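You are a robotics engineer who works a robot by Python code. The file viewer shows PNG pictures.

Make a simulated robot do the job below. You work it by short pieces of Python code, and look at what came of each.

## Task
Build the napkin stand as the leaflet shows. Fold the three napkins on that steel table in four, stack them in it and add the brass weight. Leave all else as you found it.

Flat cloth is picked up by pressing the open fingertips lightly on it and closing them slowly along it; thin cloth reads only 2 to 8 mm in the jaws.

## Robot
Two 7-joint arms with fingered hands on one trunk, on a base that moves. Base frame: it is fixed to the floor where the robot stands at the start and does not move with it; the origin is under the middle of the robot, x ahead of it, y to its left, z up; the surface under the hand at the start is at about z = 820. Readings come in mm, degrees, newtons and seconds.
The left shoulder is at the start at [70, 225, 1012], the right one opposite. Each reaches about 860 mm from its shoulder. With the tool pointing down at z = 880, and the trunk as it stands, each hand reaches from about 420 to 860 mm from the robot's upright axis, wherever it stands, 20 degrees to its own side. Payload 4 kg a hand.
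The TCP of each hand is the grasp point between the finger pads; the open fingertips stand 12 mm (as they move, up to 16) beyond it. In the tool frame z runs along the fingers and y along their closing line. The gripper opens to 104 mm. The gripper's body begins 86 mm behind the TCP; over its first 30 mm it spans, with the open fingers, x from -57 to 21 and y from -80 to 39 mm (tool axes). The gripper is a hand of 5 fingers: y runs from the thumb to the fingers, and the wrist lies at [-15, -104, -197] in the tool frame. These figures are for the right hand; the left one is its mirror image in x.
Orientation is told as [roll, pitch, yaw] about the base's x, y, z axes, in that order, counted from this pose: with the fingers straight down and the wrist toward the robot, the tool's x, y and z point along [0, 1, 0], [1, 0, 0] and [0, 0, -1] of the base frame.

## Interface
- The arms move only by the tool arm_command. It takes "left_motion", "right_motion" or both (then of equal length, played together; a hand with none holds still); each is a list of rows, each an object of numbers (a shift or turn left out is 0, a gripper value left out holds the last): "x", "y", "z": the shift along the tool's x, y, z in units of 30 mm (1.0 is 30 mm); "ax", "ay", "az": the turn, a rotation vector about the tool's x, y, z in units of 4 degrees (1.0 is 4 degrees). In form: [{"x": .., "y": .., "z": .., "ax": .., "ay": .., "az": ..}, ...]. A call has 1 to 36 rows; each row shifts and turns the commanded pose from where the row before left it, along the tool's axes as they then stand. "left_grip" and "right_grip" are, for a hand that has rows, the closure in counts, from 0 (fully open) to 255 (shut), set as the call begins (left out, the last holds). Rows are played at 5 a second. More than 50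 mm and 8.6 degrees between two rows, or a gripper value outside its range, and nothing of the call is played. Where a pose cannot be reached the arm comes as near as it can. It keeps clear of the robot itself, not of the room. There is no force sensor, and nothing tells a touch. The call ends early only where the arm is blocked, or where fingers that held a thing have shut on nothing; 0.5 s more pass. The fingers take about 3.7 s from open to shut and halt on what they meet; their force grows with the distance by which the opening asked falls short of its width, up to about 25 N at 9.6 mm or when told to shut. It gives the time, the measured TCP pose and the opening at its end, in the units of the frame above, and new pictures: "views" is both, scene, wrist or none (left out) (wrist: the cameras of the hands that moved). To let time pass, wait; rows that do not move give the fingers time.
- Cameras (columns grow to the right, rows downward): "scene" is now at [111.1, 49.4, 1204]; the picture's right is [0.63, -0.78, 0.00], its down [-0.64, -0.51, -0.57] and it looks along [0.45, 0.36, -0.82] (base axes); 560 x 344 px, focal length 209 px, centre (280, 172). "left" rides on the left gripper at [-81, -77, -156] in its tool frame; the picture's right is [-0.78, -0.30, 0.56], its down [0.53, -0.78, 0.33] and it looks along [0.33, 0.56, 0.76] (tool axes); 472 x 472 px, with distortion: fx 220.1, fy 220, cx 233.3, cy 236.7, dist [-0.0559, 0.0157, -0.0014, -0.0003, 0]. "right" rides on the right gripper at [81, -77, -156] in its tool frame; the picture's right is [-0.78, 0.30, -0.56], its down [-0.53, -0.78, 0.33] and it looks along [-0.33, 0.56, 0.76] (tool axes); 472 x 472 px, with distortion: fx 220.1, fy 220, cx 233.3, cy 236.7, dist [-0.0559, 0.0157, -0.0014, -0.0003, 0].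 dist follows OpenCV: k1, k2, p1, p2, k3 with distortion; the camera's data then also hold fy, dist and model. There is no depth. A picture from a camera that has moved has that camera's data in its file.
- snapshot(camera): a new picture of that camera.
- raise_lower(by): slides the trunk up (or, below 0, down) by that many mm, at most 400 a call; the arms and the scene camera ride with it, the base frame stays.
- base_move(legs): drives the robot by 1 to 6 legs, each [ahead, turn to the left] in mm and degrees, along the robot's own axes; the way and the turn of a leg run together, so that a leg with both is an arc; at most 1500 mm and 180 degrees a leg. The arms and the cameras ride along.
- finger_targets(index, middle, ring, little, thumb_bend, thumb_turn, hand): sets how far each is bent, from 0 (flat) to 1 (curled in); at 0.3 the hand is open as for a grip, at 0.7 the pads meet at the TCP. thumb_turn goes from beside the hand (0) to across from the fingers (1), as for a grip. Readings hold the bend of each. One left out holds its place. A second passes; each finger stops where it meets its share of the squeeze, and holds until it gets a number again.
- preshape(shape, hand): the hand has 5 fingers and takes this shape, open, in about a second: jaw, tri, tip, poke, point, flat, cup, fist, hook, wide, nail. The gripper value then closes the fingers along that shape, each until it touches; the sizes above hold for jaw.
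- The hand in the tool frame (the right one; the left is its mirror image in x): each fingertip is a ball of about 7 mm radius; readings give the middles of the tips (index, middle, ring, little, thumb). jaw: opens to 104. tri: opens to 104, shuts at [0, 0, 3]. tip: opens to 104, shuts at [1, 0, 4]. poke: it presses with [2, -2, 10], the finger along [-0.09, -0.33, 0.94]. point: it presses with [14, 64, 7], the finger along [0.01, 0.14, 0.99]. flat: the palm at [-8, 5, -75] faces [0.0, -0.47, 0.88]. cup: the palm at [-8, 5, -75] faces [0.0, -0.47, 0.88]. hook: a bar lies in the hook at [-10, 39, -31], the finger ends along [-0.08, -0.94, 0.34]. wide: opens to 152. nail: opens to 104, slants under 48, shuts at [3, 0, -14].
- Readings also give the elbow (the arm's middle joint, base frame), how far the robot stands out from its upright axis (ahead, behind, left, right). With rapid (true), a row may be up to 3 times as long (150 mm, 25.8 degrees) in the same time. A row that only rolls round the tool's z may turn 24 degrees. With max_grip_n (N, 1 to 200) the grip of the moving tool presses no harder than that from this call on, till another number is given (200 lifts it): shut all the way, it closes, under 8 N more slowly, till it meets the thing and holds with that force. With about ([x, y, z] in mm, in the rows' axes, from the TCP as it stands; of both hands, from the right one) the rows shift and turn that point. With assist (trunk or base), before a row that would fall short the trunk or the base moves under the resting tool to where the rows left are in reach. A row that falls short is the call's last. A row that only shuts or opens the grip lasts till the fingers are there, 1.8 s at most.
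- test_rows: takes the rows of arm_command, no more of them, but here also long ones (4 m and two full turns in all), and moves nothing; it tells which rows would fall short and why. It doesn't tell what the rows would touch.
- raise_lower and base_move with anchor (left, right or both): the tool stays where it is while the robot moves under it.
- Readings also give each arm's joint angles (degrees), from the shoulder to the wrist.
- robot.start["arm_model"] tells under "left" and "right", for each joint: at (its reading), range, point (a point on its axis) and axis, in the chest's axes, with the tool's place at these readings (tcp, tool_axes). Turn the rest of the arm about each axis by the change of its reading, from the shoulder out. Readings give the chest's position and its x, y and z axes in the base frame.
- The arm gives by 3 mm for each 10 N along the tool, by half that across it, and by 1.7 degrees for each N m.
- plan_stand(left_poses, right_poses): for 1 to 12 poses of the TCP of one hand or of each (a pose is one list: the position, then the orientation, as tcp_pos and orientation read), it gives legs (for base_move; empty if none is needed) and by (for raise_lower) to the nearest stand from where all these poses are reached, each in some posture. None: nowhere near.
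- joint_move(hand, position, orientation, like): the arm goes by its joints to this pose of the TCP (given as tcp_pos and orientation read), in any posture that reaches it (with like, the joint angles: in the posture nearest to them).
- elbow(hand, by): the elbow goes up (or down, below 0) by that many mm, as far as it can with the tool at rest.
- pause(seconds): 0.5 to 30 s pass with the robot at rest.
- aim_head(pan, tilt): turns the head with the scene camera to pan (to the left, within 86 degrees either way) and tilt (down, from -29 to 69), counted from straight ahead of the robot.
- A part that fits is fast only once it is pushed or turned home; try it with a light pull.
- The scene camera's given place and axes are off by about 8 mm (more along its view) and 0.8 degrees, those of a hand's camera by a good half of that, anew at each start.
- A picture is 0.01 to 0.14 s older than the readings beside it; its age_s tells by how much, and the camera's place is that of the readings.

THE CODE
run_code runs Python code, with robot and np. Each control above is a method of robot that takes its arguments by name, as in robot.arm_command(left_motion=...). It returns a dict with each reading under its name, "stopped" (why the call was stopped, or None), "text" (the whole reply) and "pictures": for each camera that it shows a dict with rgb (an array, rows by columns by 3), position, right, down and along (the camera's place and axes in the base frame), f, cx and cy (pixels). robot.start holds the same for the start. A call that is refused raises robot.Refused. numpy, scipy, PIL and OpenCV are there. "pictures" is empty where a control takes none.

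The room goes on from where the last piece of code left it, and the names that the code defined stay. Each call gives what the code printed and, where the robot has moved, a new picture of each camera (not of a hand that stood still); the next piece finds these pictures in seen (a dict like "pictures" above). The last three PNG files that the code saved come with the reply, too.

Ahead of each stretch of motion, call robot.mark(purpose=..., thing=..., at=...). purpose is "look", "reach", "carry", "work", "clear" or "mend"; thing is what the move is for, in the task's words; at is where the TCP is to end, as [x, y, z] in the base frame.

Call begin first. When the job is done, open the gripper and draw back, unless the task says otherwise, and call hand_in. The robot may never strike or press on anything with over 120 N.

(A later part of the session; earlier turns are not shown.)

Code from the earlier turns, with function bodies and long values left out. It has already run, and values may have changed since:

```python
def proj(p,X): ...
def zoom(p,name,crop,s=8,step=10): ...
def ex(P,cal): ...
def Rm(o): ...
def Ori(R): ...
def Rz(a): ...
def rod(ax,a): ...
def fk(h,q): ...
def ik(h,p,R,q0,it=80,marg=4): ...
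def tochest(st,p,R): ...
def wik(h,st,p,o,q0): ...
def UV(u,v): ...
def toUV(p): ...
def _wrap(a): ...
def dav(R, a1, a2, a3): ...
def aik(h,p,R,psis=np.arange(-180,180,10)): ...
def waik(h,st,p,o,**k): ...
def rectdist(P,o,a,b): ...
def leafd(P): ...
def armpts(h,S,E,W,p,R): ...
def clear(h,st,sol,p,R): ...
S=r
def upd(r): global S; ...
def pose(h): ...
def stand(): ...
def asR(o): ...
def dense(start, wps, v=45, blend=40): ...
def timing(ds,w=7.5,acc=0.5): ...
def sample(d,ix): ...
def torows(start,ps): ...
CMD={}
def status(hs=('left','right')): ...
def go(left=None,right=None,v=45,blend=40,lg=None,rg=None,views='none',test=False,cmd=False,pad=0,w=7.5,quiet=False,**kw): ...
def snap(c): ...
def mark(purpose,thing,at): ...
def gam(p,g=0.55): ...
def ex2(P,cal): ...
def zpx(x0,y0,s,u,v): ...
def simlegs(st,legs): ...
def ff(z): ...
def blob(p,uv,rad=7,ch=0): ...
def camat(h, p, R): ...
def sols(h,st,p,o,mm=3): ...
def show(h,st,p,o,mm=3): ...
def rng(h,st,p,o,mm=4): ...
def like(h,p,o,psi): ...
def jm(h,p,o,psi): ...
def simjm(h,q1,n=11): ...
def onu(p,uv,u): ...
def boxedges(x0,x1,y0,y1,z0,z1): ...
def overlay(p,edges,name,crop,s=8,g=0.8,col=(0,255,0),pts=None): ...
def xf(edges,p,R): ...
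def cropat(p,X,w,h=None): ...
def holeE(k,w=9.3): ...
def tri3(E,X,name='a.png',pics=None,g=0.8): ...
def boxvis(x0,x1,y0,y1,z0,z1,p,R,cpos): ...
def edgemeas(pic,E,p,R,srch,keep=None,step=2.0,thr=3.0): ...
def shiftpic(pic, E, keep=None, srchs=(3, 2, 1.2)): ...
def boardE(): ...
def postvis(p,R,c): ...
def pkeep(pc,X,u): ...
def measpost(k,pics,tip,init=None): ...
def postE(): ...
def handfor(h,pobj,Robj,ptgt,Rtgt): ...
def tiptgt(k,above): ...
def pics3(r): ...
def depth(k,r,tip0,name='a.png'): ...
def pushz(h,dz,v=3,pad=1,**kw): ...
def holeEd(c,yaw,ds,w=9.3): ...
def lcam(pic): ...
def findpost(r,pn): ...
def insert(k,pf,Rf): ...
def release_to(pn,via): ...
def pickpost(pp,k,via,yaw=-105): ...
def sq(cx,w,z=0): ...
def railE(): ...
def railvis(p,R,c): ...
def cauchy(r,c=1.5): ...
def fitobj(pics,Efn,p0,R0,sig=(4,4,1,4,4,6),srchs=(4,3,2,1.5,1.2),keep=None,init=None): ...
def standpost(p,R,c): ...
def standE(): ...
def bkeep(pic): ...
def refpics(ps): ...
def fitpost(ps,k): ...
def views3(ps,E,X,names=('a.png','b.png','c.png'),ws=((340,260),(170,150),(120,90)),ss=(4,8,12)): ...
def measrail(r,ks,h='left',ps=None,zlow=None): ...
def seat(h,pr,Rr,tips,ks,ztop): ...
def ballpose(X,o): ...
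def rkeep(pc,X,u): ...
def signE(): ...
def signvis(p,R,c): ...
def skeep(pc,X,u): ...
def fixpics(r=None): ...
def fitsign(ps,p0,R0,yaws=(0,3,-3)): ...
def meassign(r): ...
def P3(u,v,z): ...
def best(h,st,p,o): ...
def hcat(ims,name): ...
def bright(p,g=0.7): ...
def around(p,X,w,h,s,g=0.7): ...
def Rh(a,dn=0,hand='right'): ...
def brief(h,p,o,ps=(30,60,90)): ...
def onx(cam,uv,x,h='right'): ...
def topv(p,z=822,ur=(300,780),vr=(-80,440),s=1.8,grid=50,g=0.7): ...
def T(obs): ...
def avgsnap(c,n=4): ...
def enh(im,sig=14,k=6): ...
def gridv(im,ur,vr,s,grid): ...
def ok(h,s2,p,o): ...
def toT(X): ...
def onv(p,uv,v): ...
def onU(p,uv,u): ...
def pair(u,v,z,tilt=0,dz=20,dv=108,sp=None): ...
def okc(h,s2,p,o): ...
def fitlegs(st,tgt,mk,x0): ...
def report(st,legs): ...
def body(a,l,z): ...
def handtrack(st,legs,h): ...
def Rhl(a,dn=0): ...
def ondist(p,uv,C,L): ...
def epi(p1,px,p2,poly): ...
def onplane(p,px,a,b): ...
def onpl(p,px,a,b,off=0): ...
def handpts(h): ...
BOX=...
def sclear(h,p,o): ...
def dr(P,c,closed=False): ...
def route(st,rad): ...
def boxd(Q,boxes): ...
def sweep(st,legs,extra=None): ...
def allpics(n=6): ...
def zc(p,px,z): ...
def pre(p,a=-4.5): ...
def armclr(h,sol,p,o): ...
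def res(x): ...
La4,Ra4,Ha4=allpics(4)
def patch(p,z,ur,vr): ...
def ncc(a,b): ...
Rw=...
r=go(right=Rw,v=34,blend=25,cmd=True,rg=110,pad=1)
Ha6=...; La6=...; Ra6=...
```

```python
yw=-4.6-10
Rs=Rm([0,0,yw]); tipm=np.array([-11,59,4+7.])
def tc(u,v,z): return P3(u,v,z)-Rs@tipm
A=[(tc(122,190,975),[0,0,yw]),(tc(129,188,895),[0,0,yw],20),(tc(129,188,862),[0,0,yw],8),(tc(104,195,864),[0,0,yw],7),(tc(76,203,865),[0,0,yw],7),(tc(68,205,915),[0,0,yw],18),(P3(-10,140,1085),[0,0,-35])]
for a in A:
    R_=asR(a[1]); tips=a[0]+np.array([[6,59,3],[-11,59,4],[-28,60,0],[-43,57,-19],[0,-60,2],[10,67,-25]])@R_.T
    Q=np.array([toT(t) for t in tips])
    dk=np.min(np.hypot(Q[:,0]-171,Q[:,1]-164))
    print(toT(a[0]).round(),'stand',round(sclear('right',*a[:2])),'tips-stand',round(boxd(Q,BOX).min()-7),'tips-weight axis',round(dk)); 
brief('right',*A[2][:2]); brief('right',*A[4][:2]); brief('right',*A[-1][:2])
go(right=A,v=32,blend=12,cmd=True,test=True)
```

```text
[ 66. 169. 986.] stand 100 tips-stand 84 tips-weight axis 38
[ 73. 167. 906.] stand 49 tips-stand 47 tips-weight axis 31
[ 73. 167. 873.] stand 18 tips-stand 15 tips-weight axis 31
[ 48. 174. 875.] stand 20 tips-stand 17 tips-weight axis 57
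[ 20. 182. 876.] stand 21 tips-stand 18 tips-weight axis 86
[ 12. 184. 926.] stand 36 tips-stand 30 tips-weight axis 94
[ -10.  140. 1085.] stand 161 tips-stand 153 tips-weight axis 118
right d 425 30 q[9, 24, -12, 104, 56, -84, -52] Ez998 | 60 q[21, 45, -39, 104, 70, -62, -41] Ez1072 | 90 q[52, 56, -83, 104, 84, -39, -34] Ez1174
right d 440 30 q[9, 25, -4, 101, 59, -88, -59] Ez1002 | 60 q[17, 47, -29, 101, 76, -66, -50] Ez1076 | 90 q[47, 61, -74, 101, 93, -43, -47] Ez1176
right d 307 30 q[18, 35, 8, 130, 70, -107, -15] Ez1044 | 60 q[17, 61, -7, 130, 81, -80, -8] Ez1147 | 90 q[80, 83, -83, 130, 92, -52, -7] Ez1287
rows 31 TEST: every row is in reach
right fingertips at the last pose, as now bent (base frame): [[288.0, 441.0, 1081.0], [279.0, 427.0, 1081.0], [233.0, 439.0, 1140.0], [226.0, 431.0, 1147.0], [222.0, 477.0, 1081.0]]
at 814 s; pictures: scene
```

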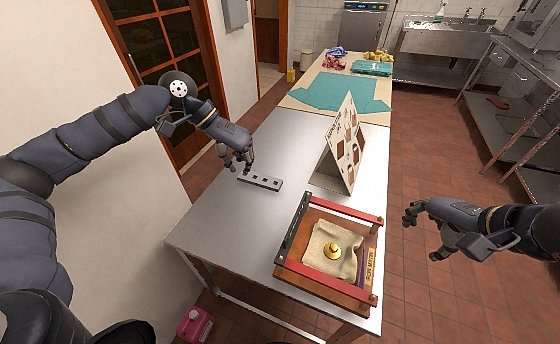

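```python
yw=-2
Rs=Rm([0,0,yw])
A=[(tc(120,190,975),[0,0,yw-6]),(tc(129,188,895),[0,0,yw],20),(tc(129,188,862),[0,0,yw],8),(tc(104,195,864),[0,0,yw],7),(tc(76,203,865),[0,0,yw],7),(tc(68,205,915),[0,0,yw],18),(P3(-10,140,1060),[0,0,-30])]
t=robot.test_rows(right_motion=torows(CMD['right'],sample(*(lambda d:(d,timing([d],7.5)))(dense(CMD['right'],A,32,12)))))
print(t['text'][:80])
if t['text'].startswith('every row'):
    mark('work','cream napkin (smooth its front fold)',A[4][0])
    upd(robot.preshape(shape='jaw',hand='right'))
    r=go(right=A[:5],v=32,blend=12,cmd=True,rg=0,quiet=True)
    print(S['right_tcp_pos'],S['stopped'])
    mark('clear','cream napkin',A[-1][0])
    pl=CMD['left'][0]
    r=go(right=A[5:],left=[(pl+[3,3,4],[0,0,-172]),(pl+[10,12,15],[0,0,-172])],v=30,blend=20,cmd=True,lg=0,pad=3)
    La7,Ra7,Ha7=allpics(); hcat([bright(p)['rgb'] for p in (La7,Ra7,Ha7)],'a.png')
    a=topv(bright(Ra7),866,(20,340),(0,330),2.5); b=topv(bright(Ha7),866,(20,340),(0,330),2.5)
    hcat([a,b],'b.png')
```

```text
every row is in reach
right fingertips at the last pose, as now bent (base frame
[275.5, 398.7, 875.8] None
left [730.8, 419.7, 1151.2] [0.2, 0.0, -172.2] w 94.2 q [ 77.  63. -64. 105. 114. -79. -44.] E [1000.0, 670.0, 1266.0]
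right [253.0, 455.4, 1060.1] [-0.2, -0.3, -29.9] w 98.0 q [ 76.  82. -84. 128.  93. -49. -15.] E [-64.0, 714.0, 1282.0]
stand [ 477.5  875.8  -87.  1295. ] t 823.7 stopped None
  err left [0.3 0.1 1.2] [-0.2 -0.  -0.2]
  err right [0.2 0.1 0.1] [-0.3 -0.2  0.1]
at 834 s; pictures: scene, right, left, a.png, b.png
```

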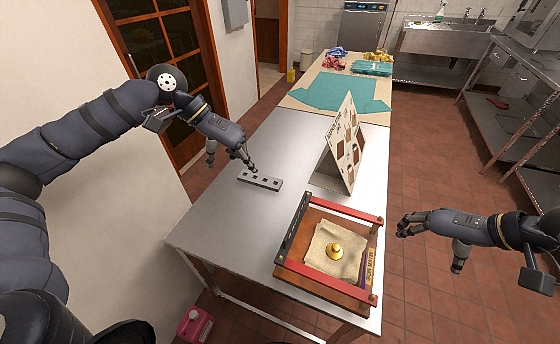

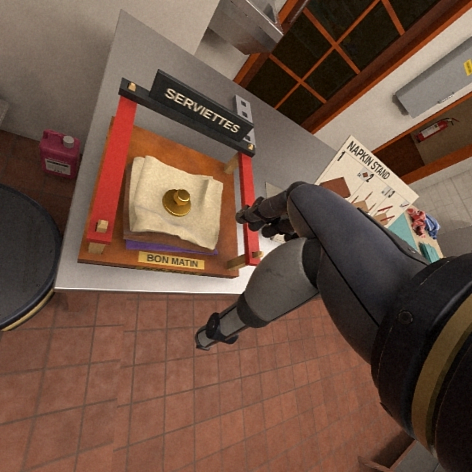

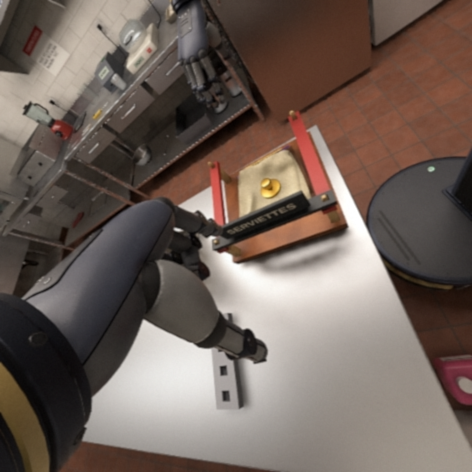

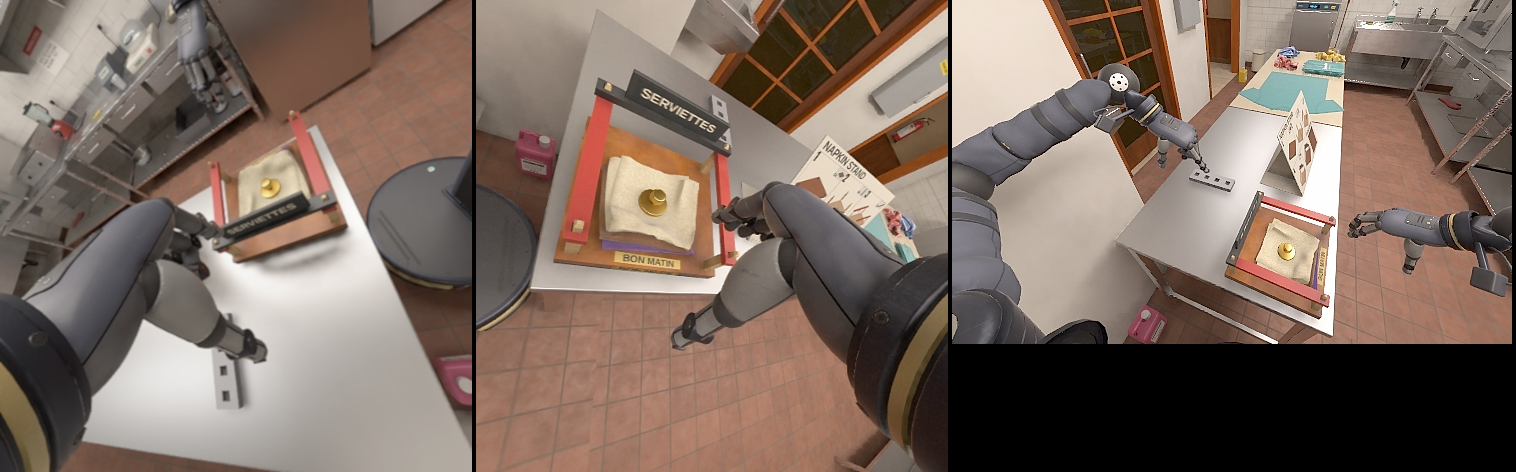

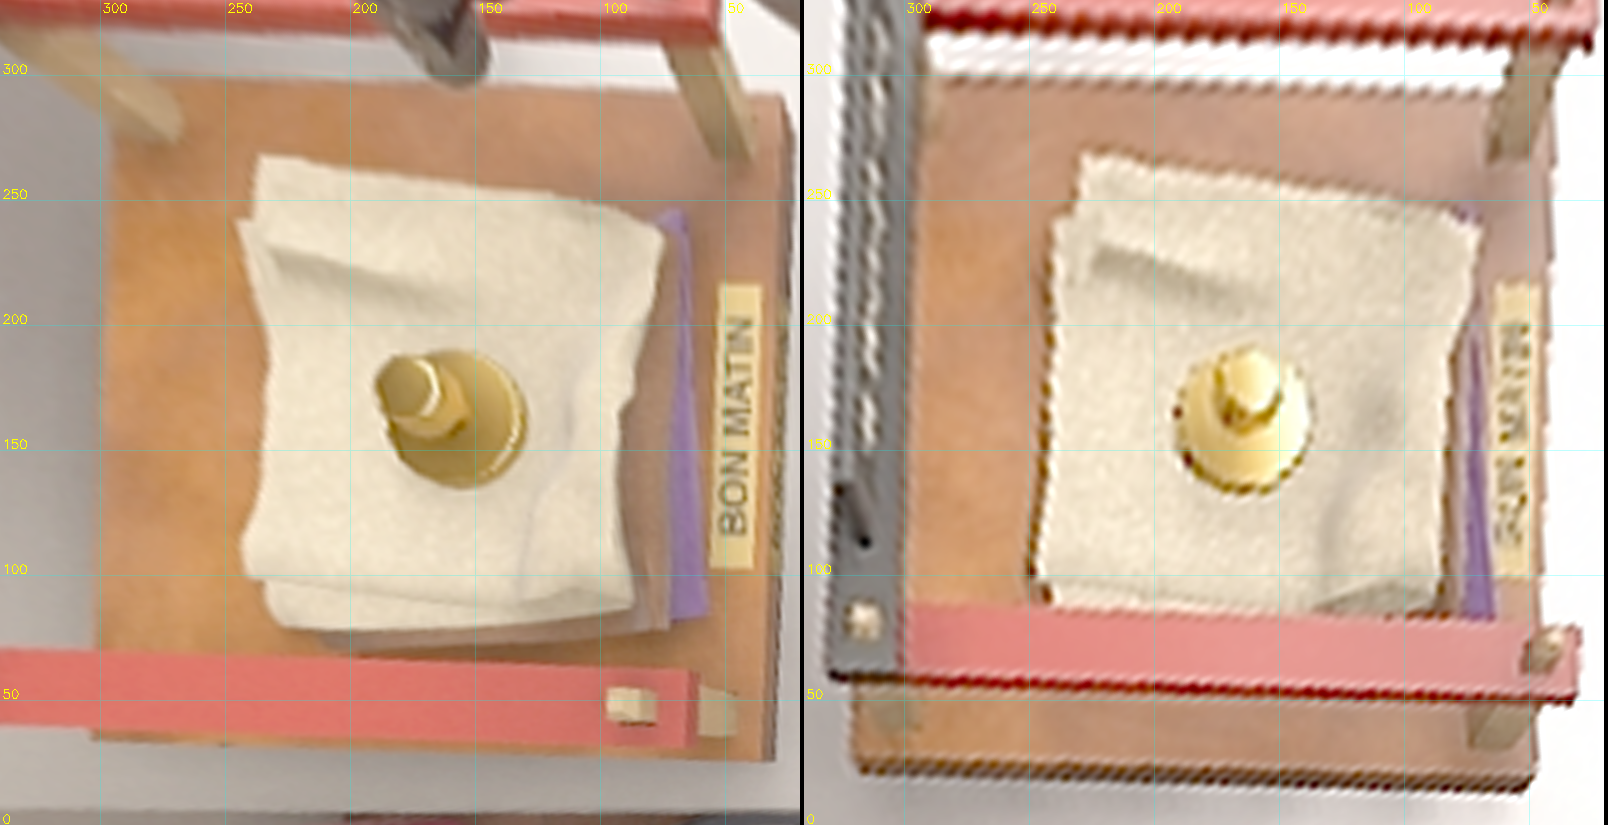

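```python
hcat([zoom(bright(Ra7,0.75),None,(70,60,275,290),s=5,step=100),zoom(bright(Ra4,0.75),None,(110,0,360,230),s=3,step=500)],'a.png')
for nm,X in dict(FL=P3(59,38,946),BL=P3(300,44,946),FR=P3(54,288,946),BR=P3(296,293,946)).items(): print(nm,proj(Ra7,X[None]).round(1),proj(Ha7,X[None]).round(1))
hcat([zoom(bright(Ha7,0.9),None,(230,80,400,330),s=4,step=500),zoom(bright(La7,0.75),None,(195,100,360,275),s=6,step=500)],'b.png')
```

```text
FL [[ 96.  221.3]] [[374.2 298.8]]
BL [[126.7  82. ]] [[280.8 259.6]]
FR [[262.5 251.4]] [[381.  215.8]]
BR [[250.9 143.8]] [[307.6 193.1]]
at 834 s; pictures: a.png, b.png
```

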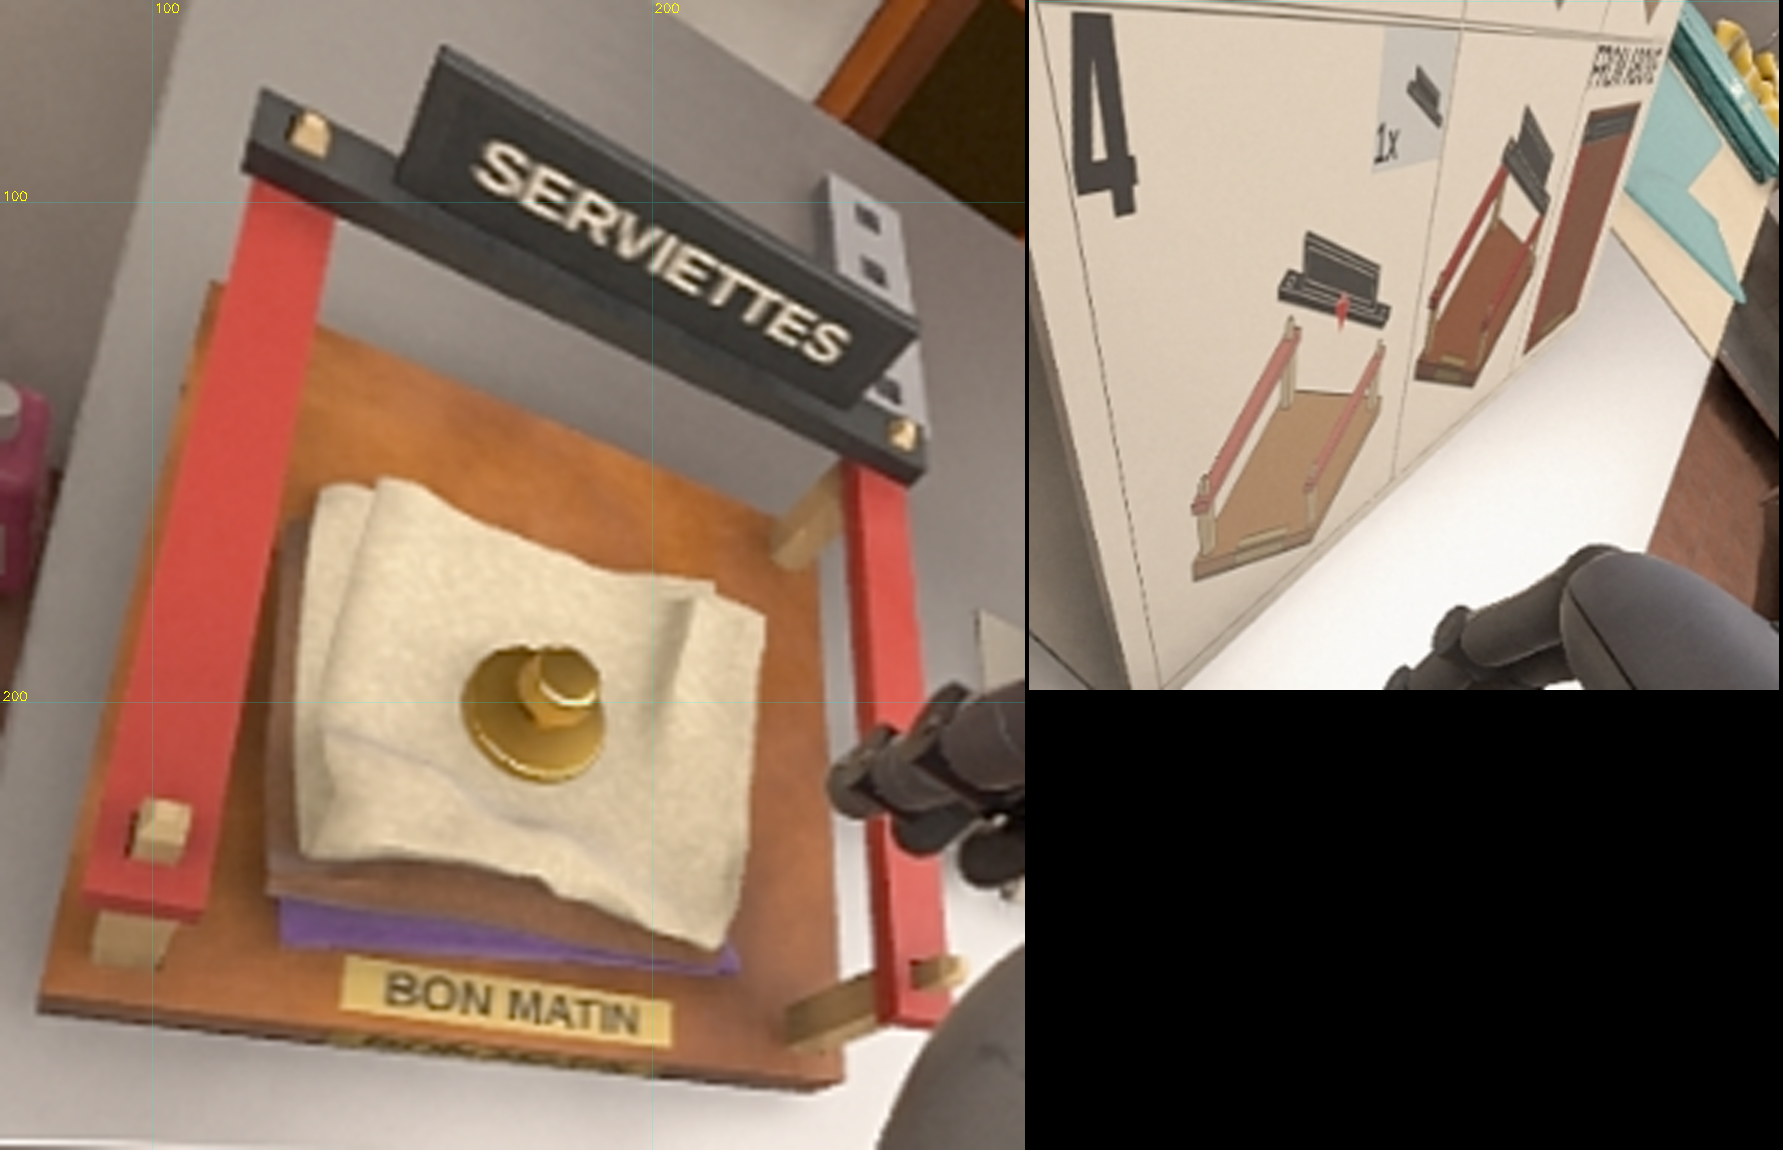

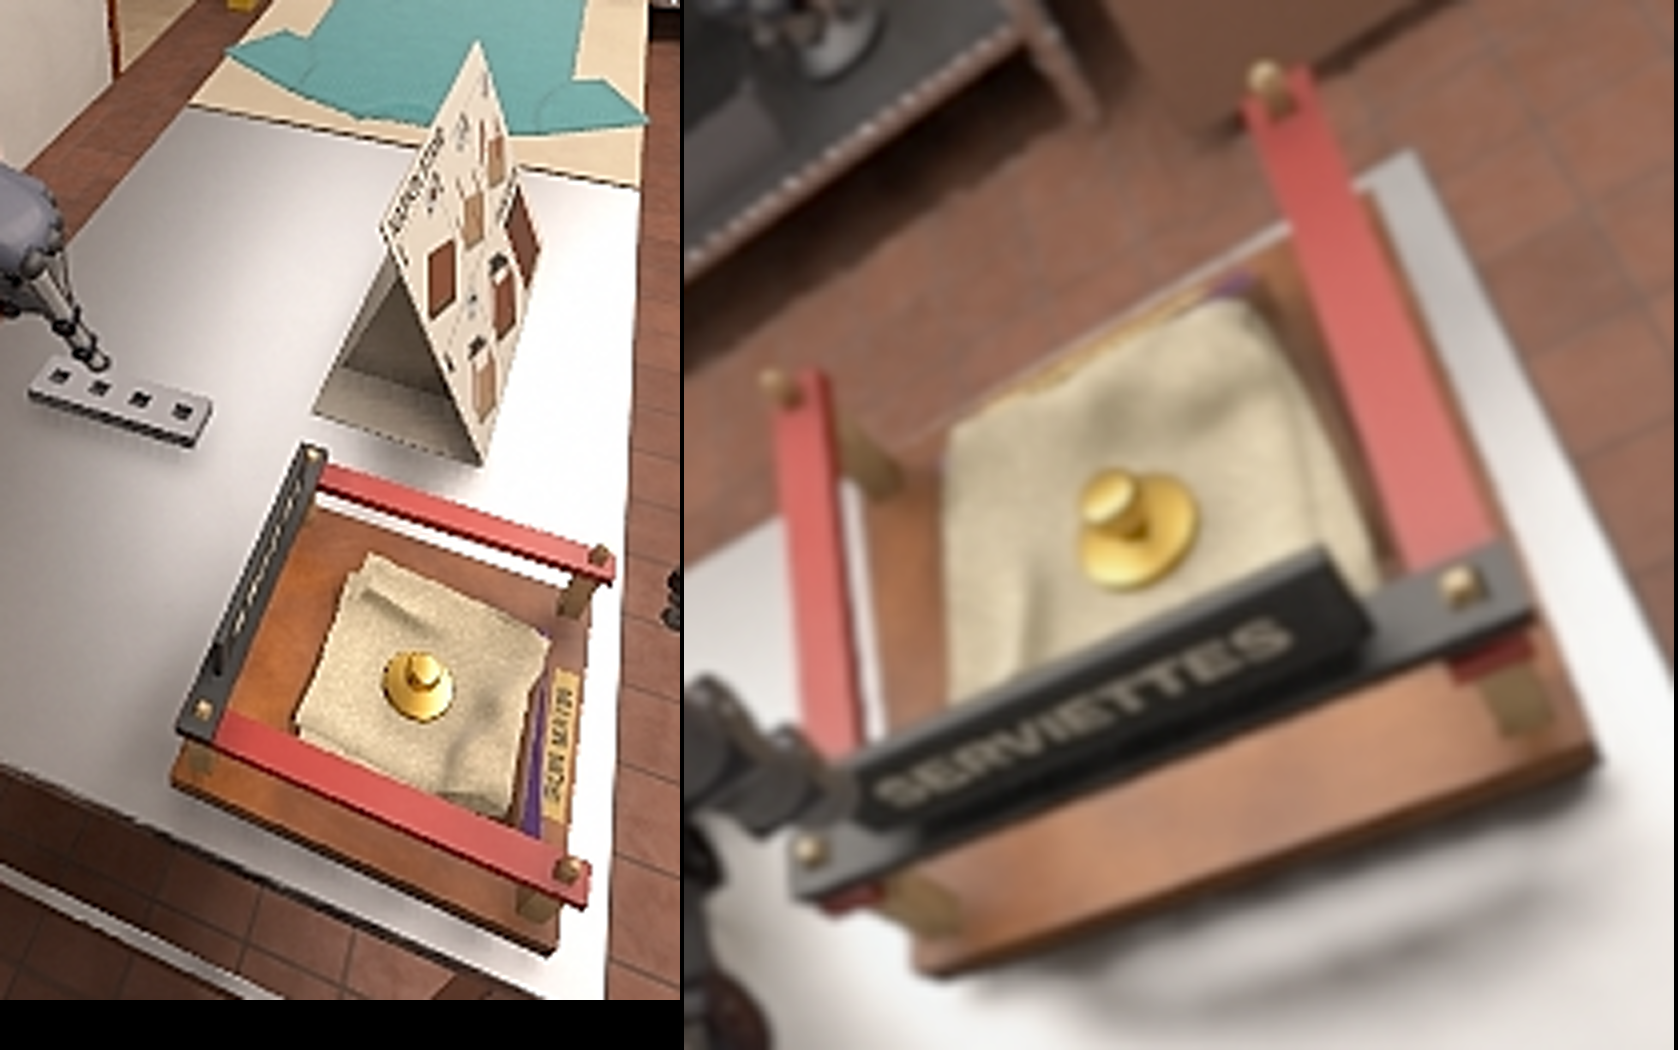

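Request:
hand_in()

```text
Handed in.
```

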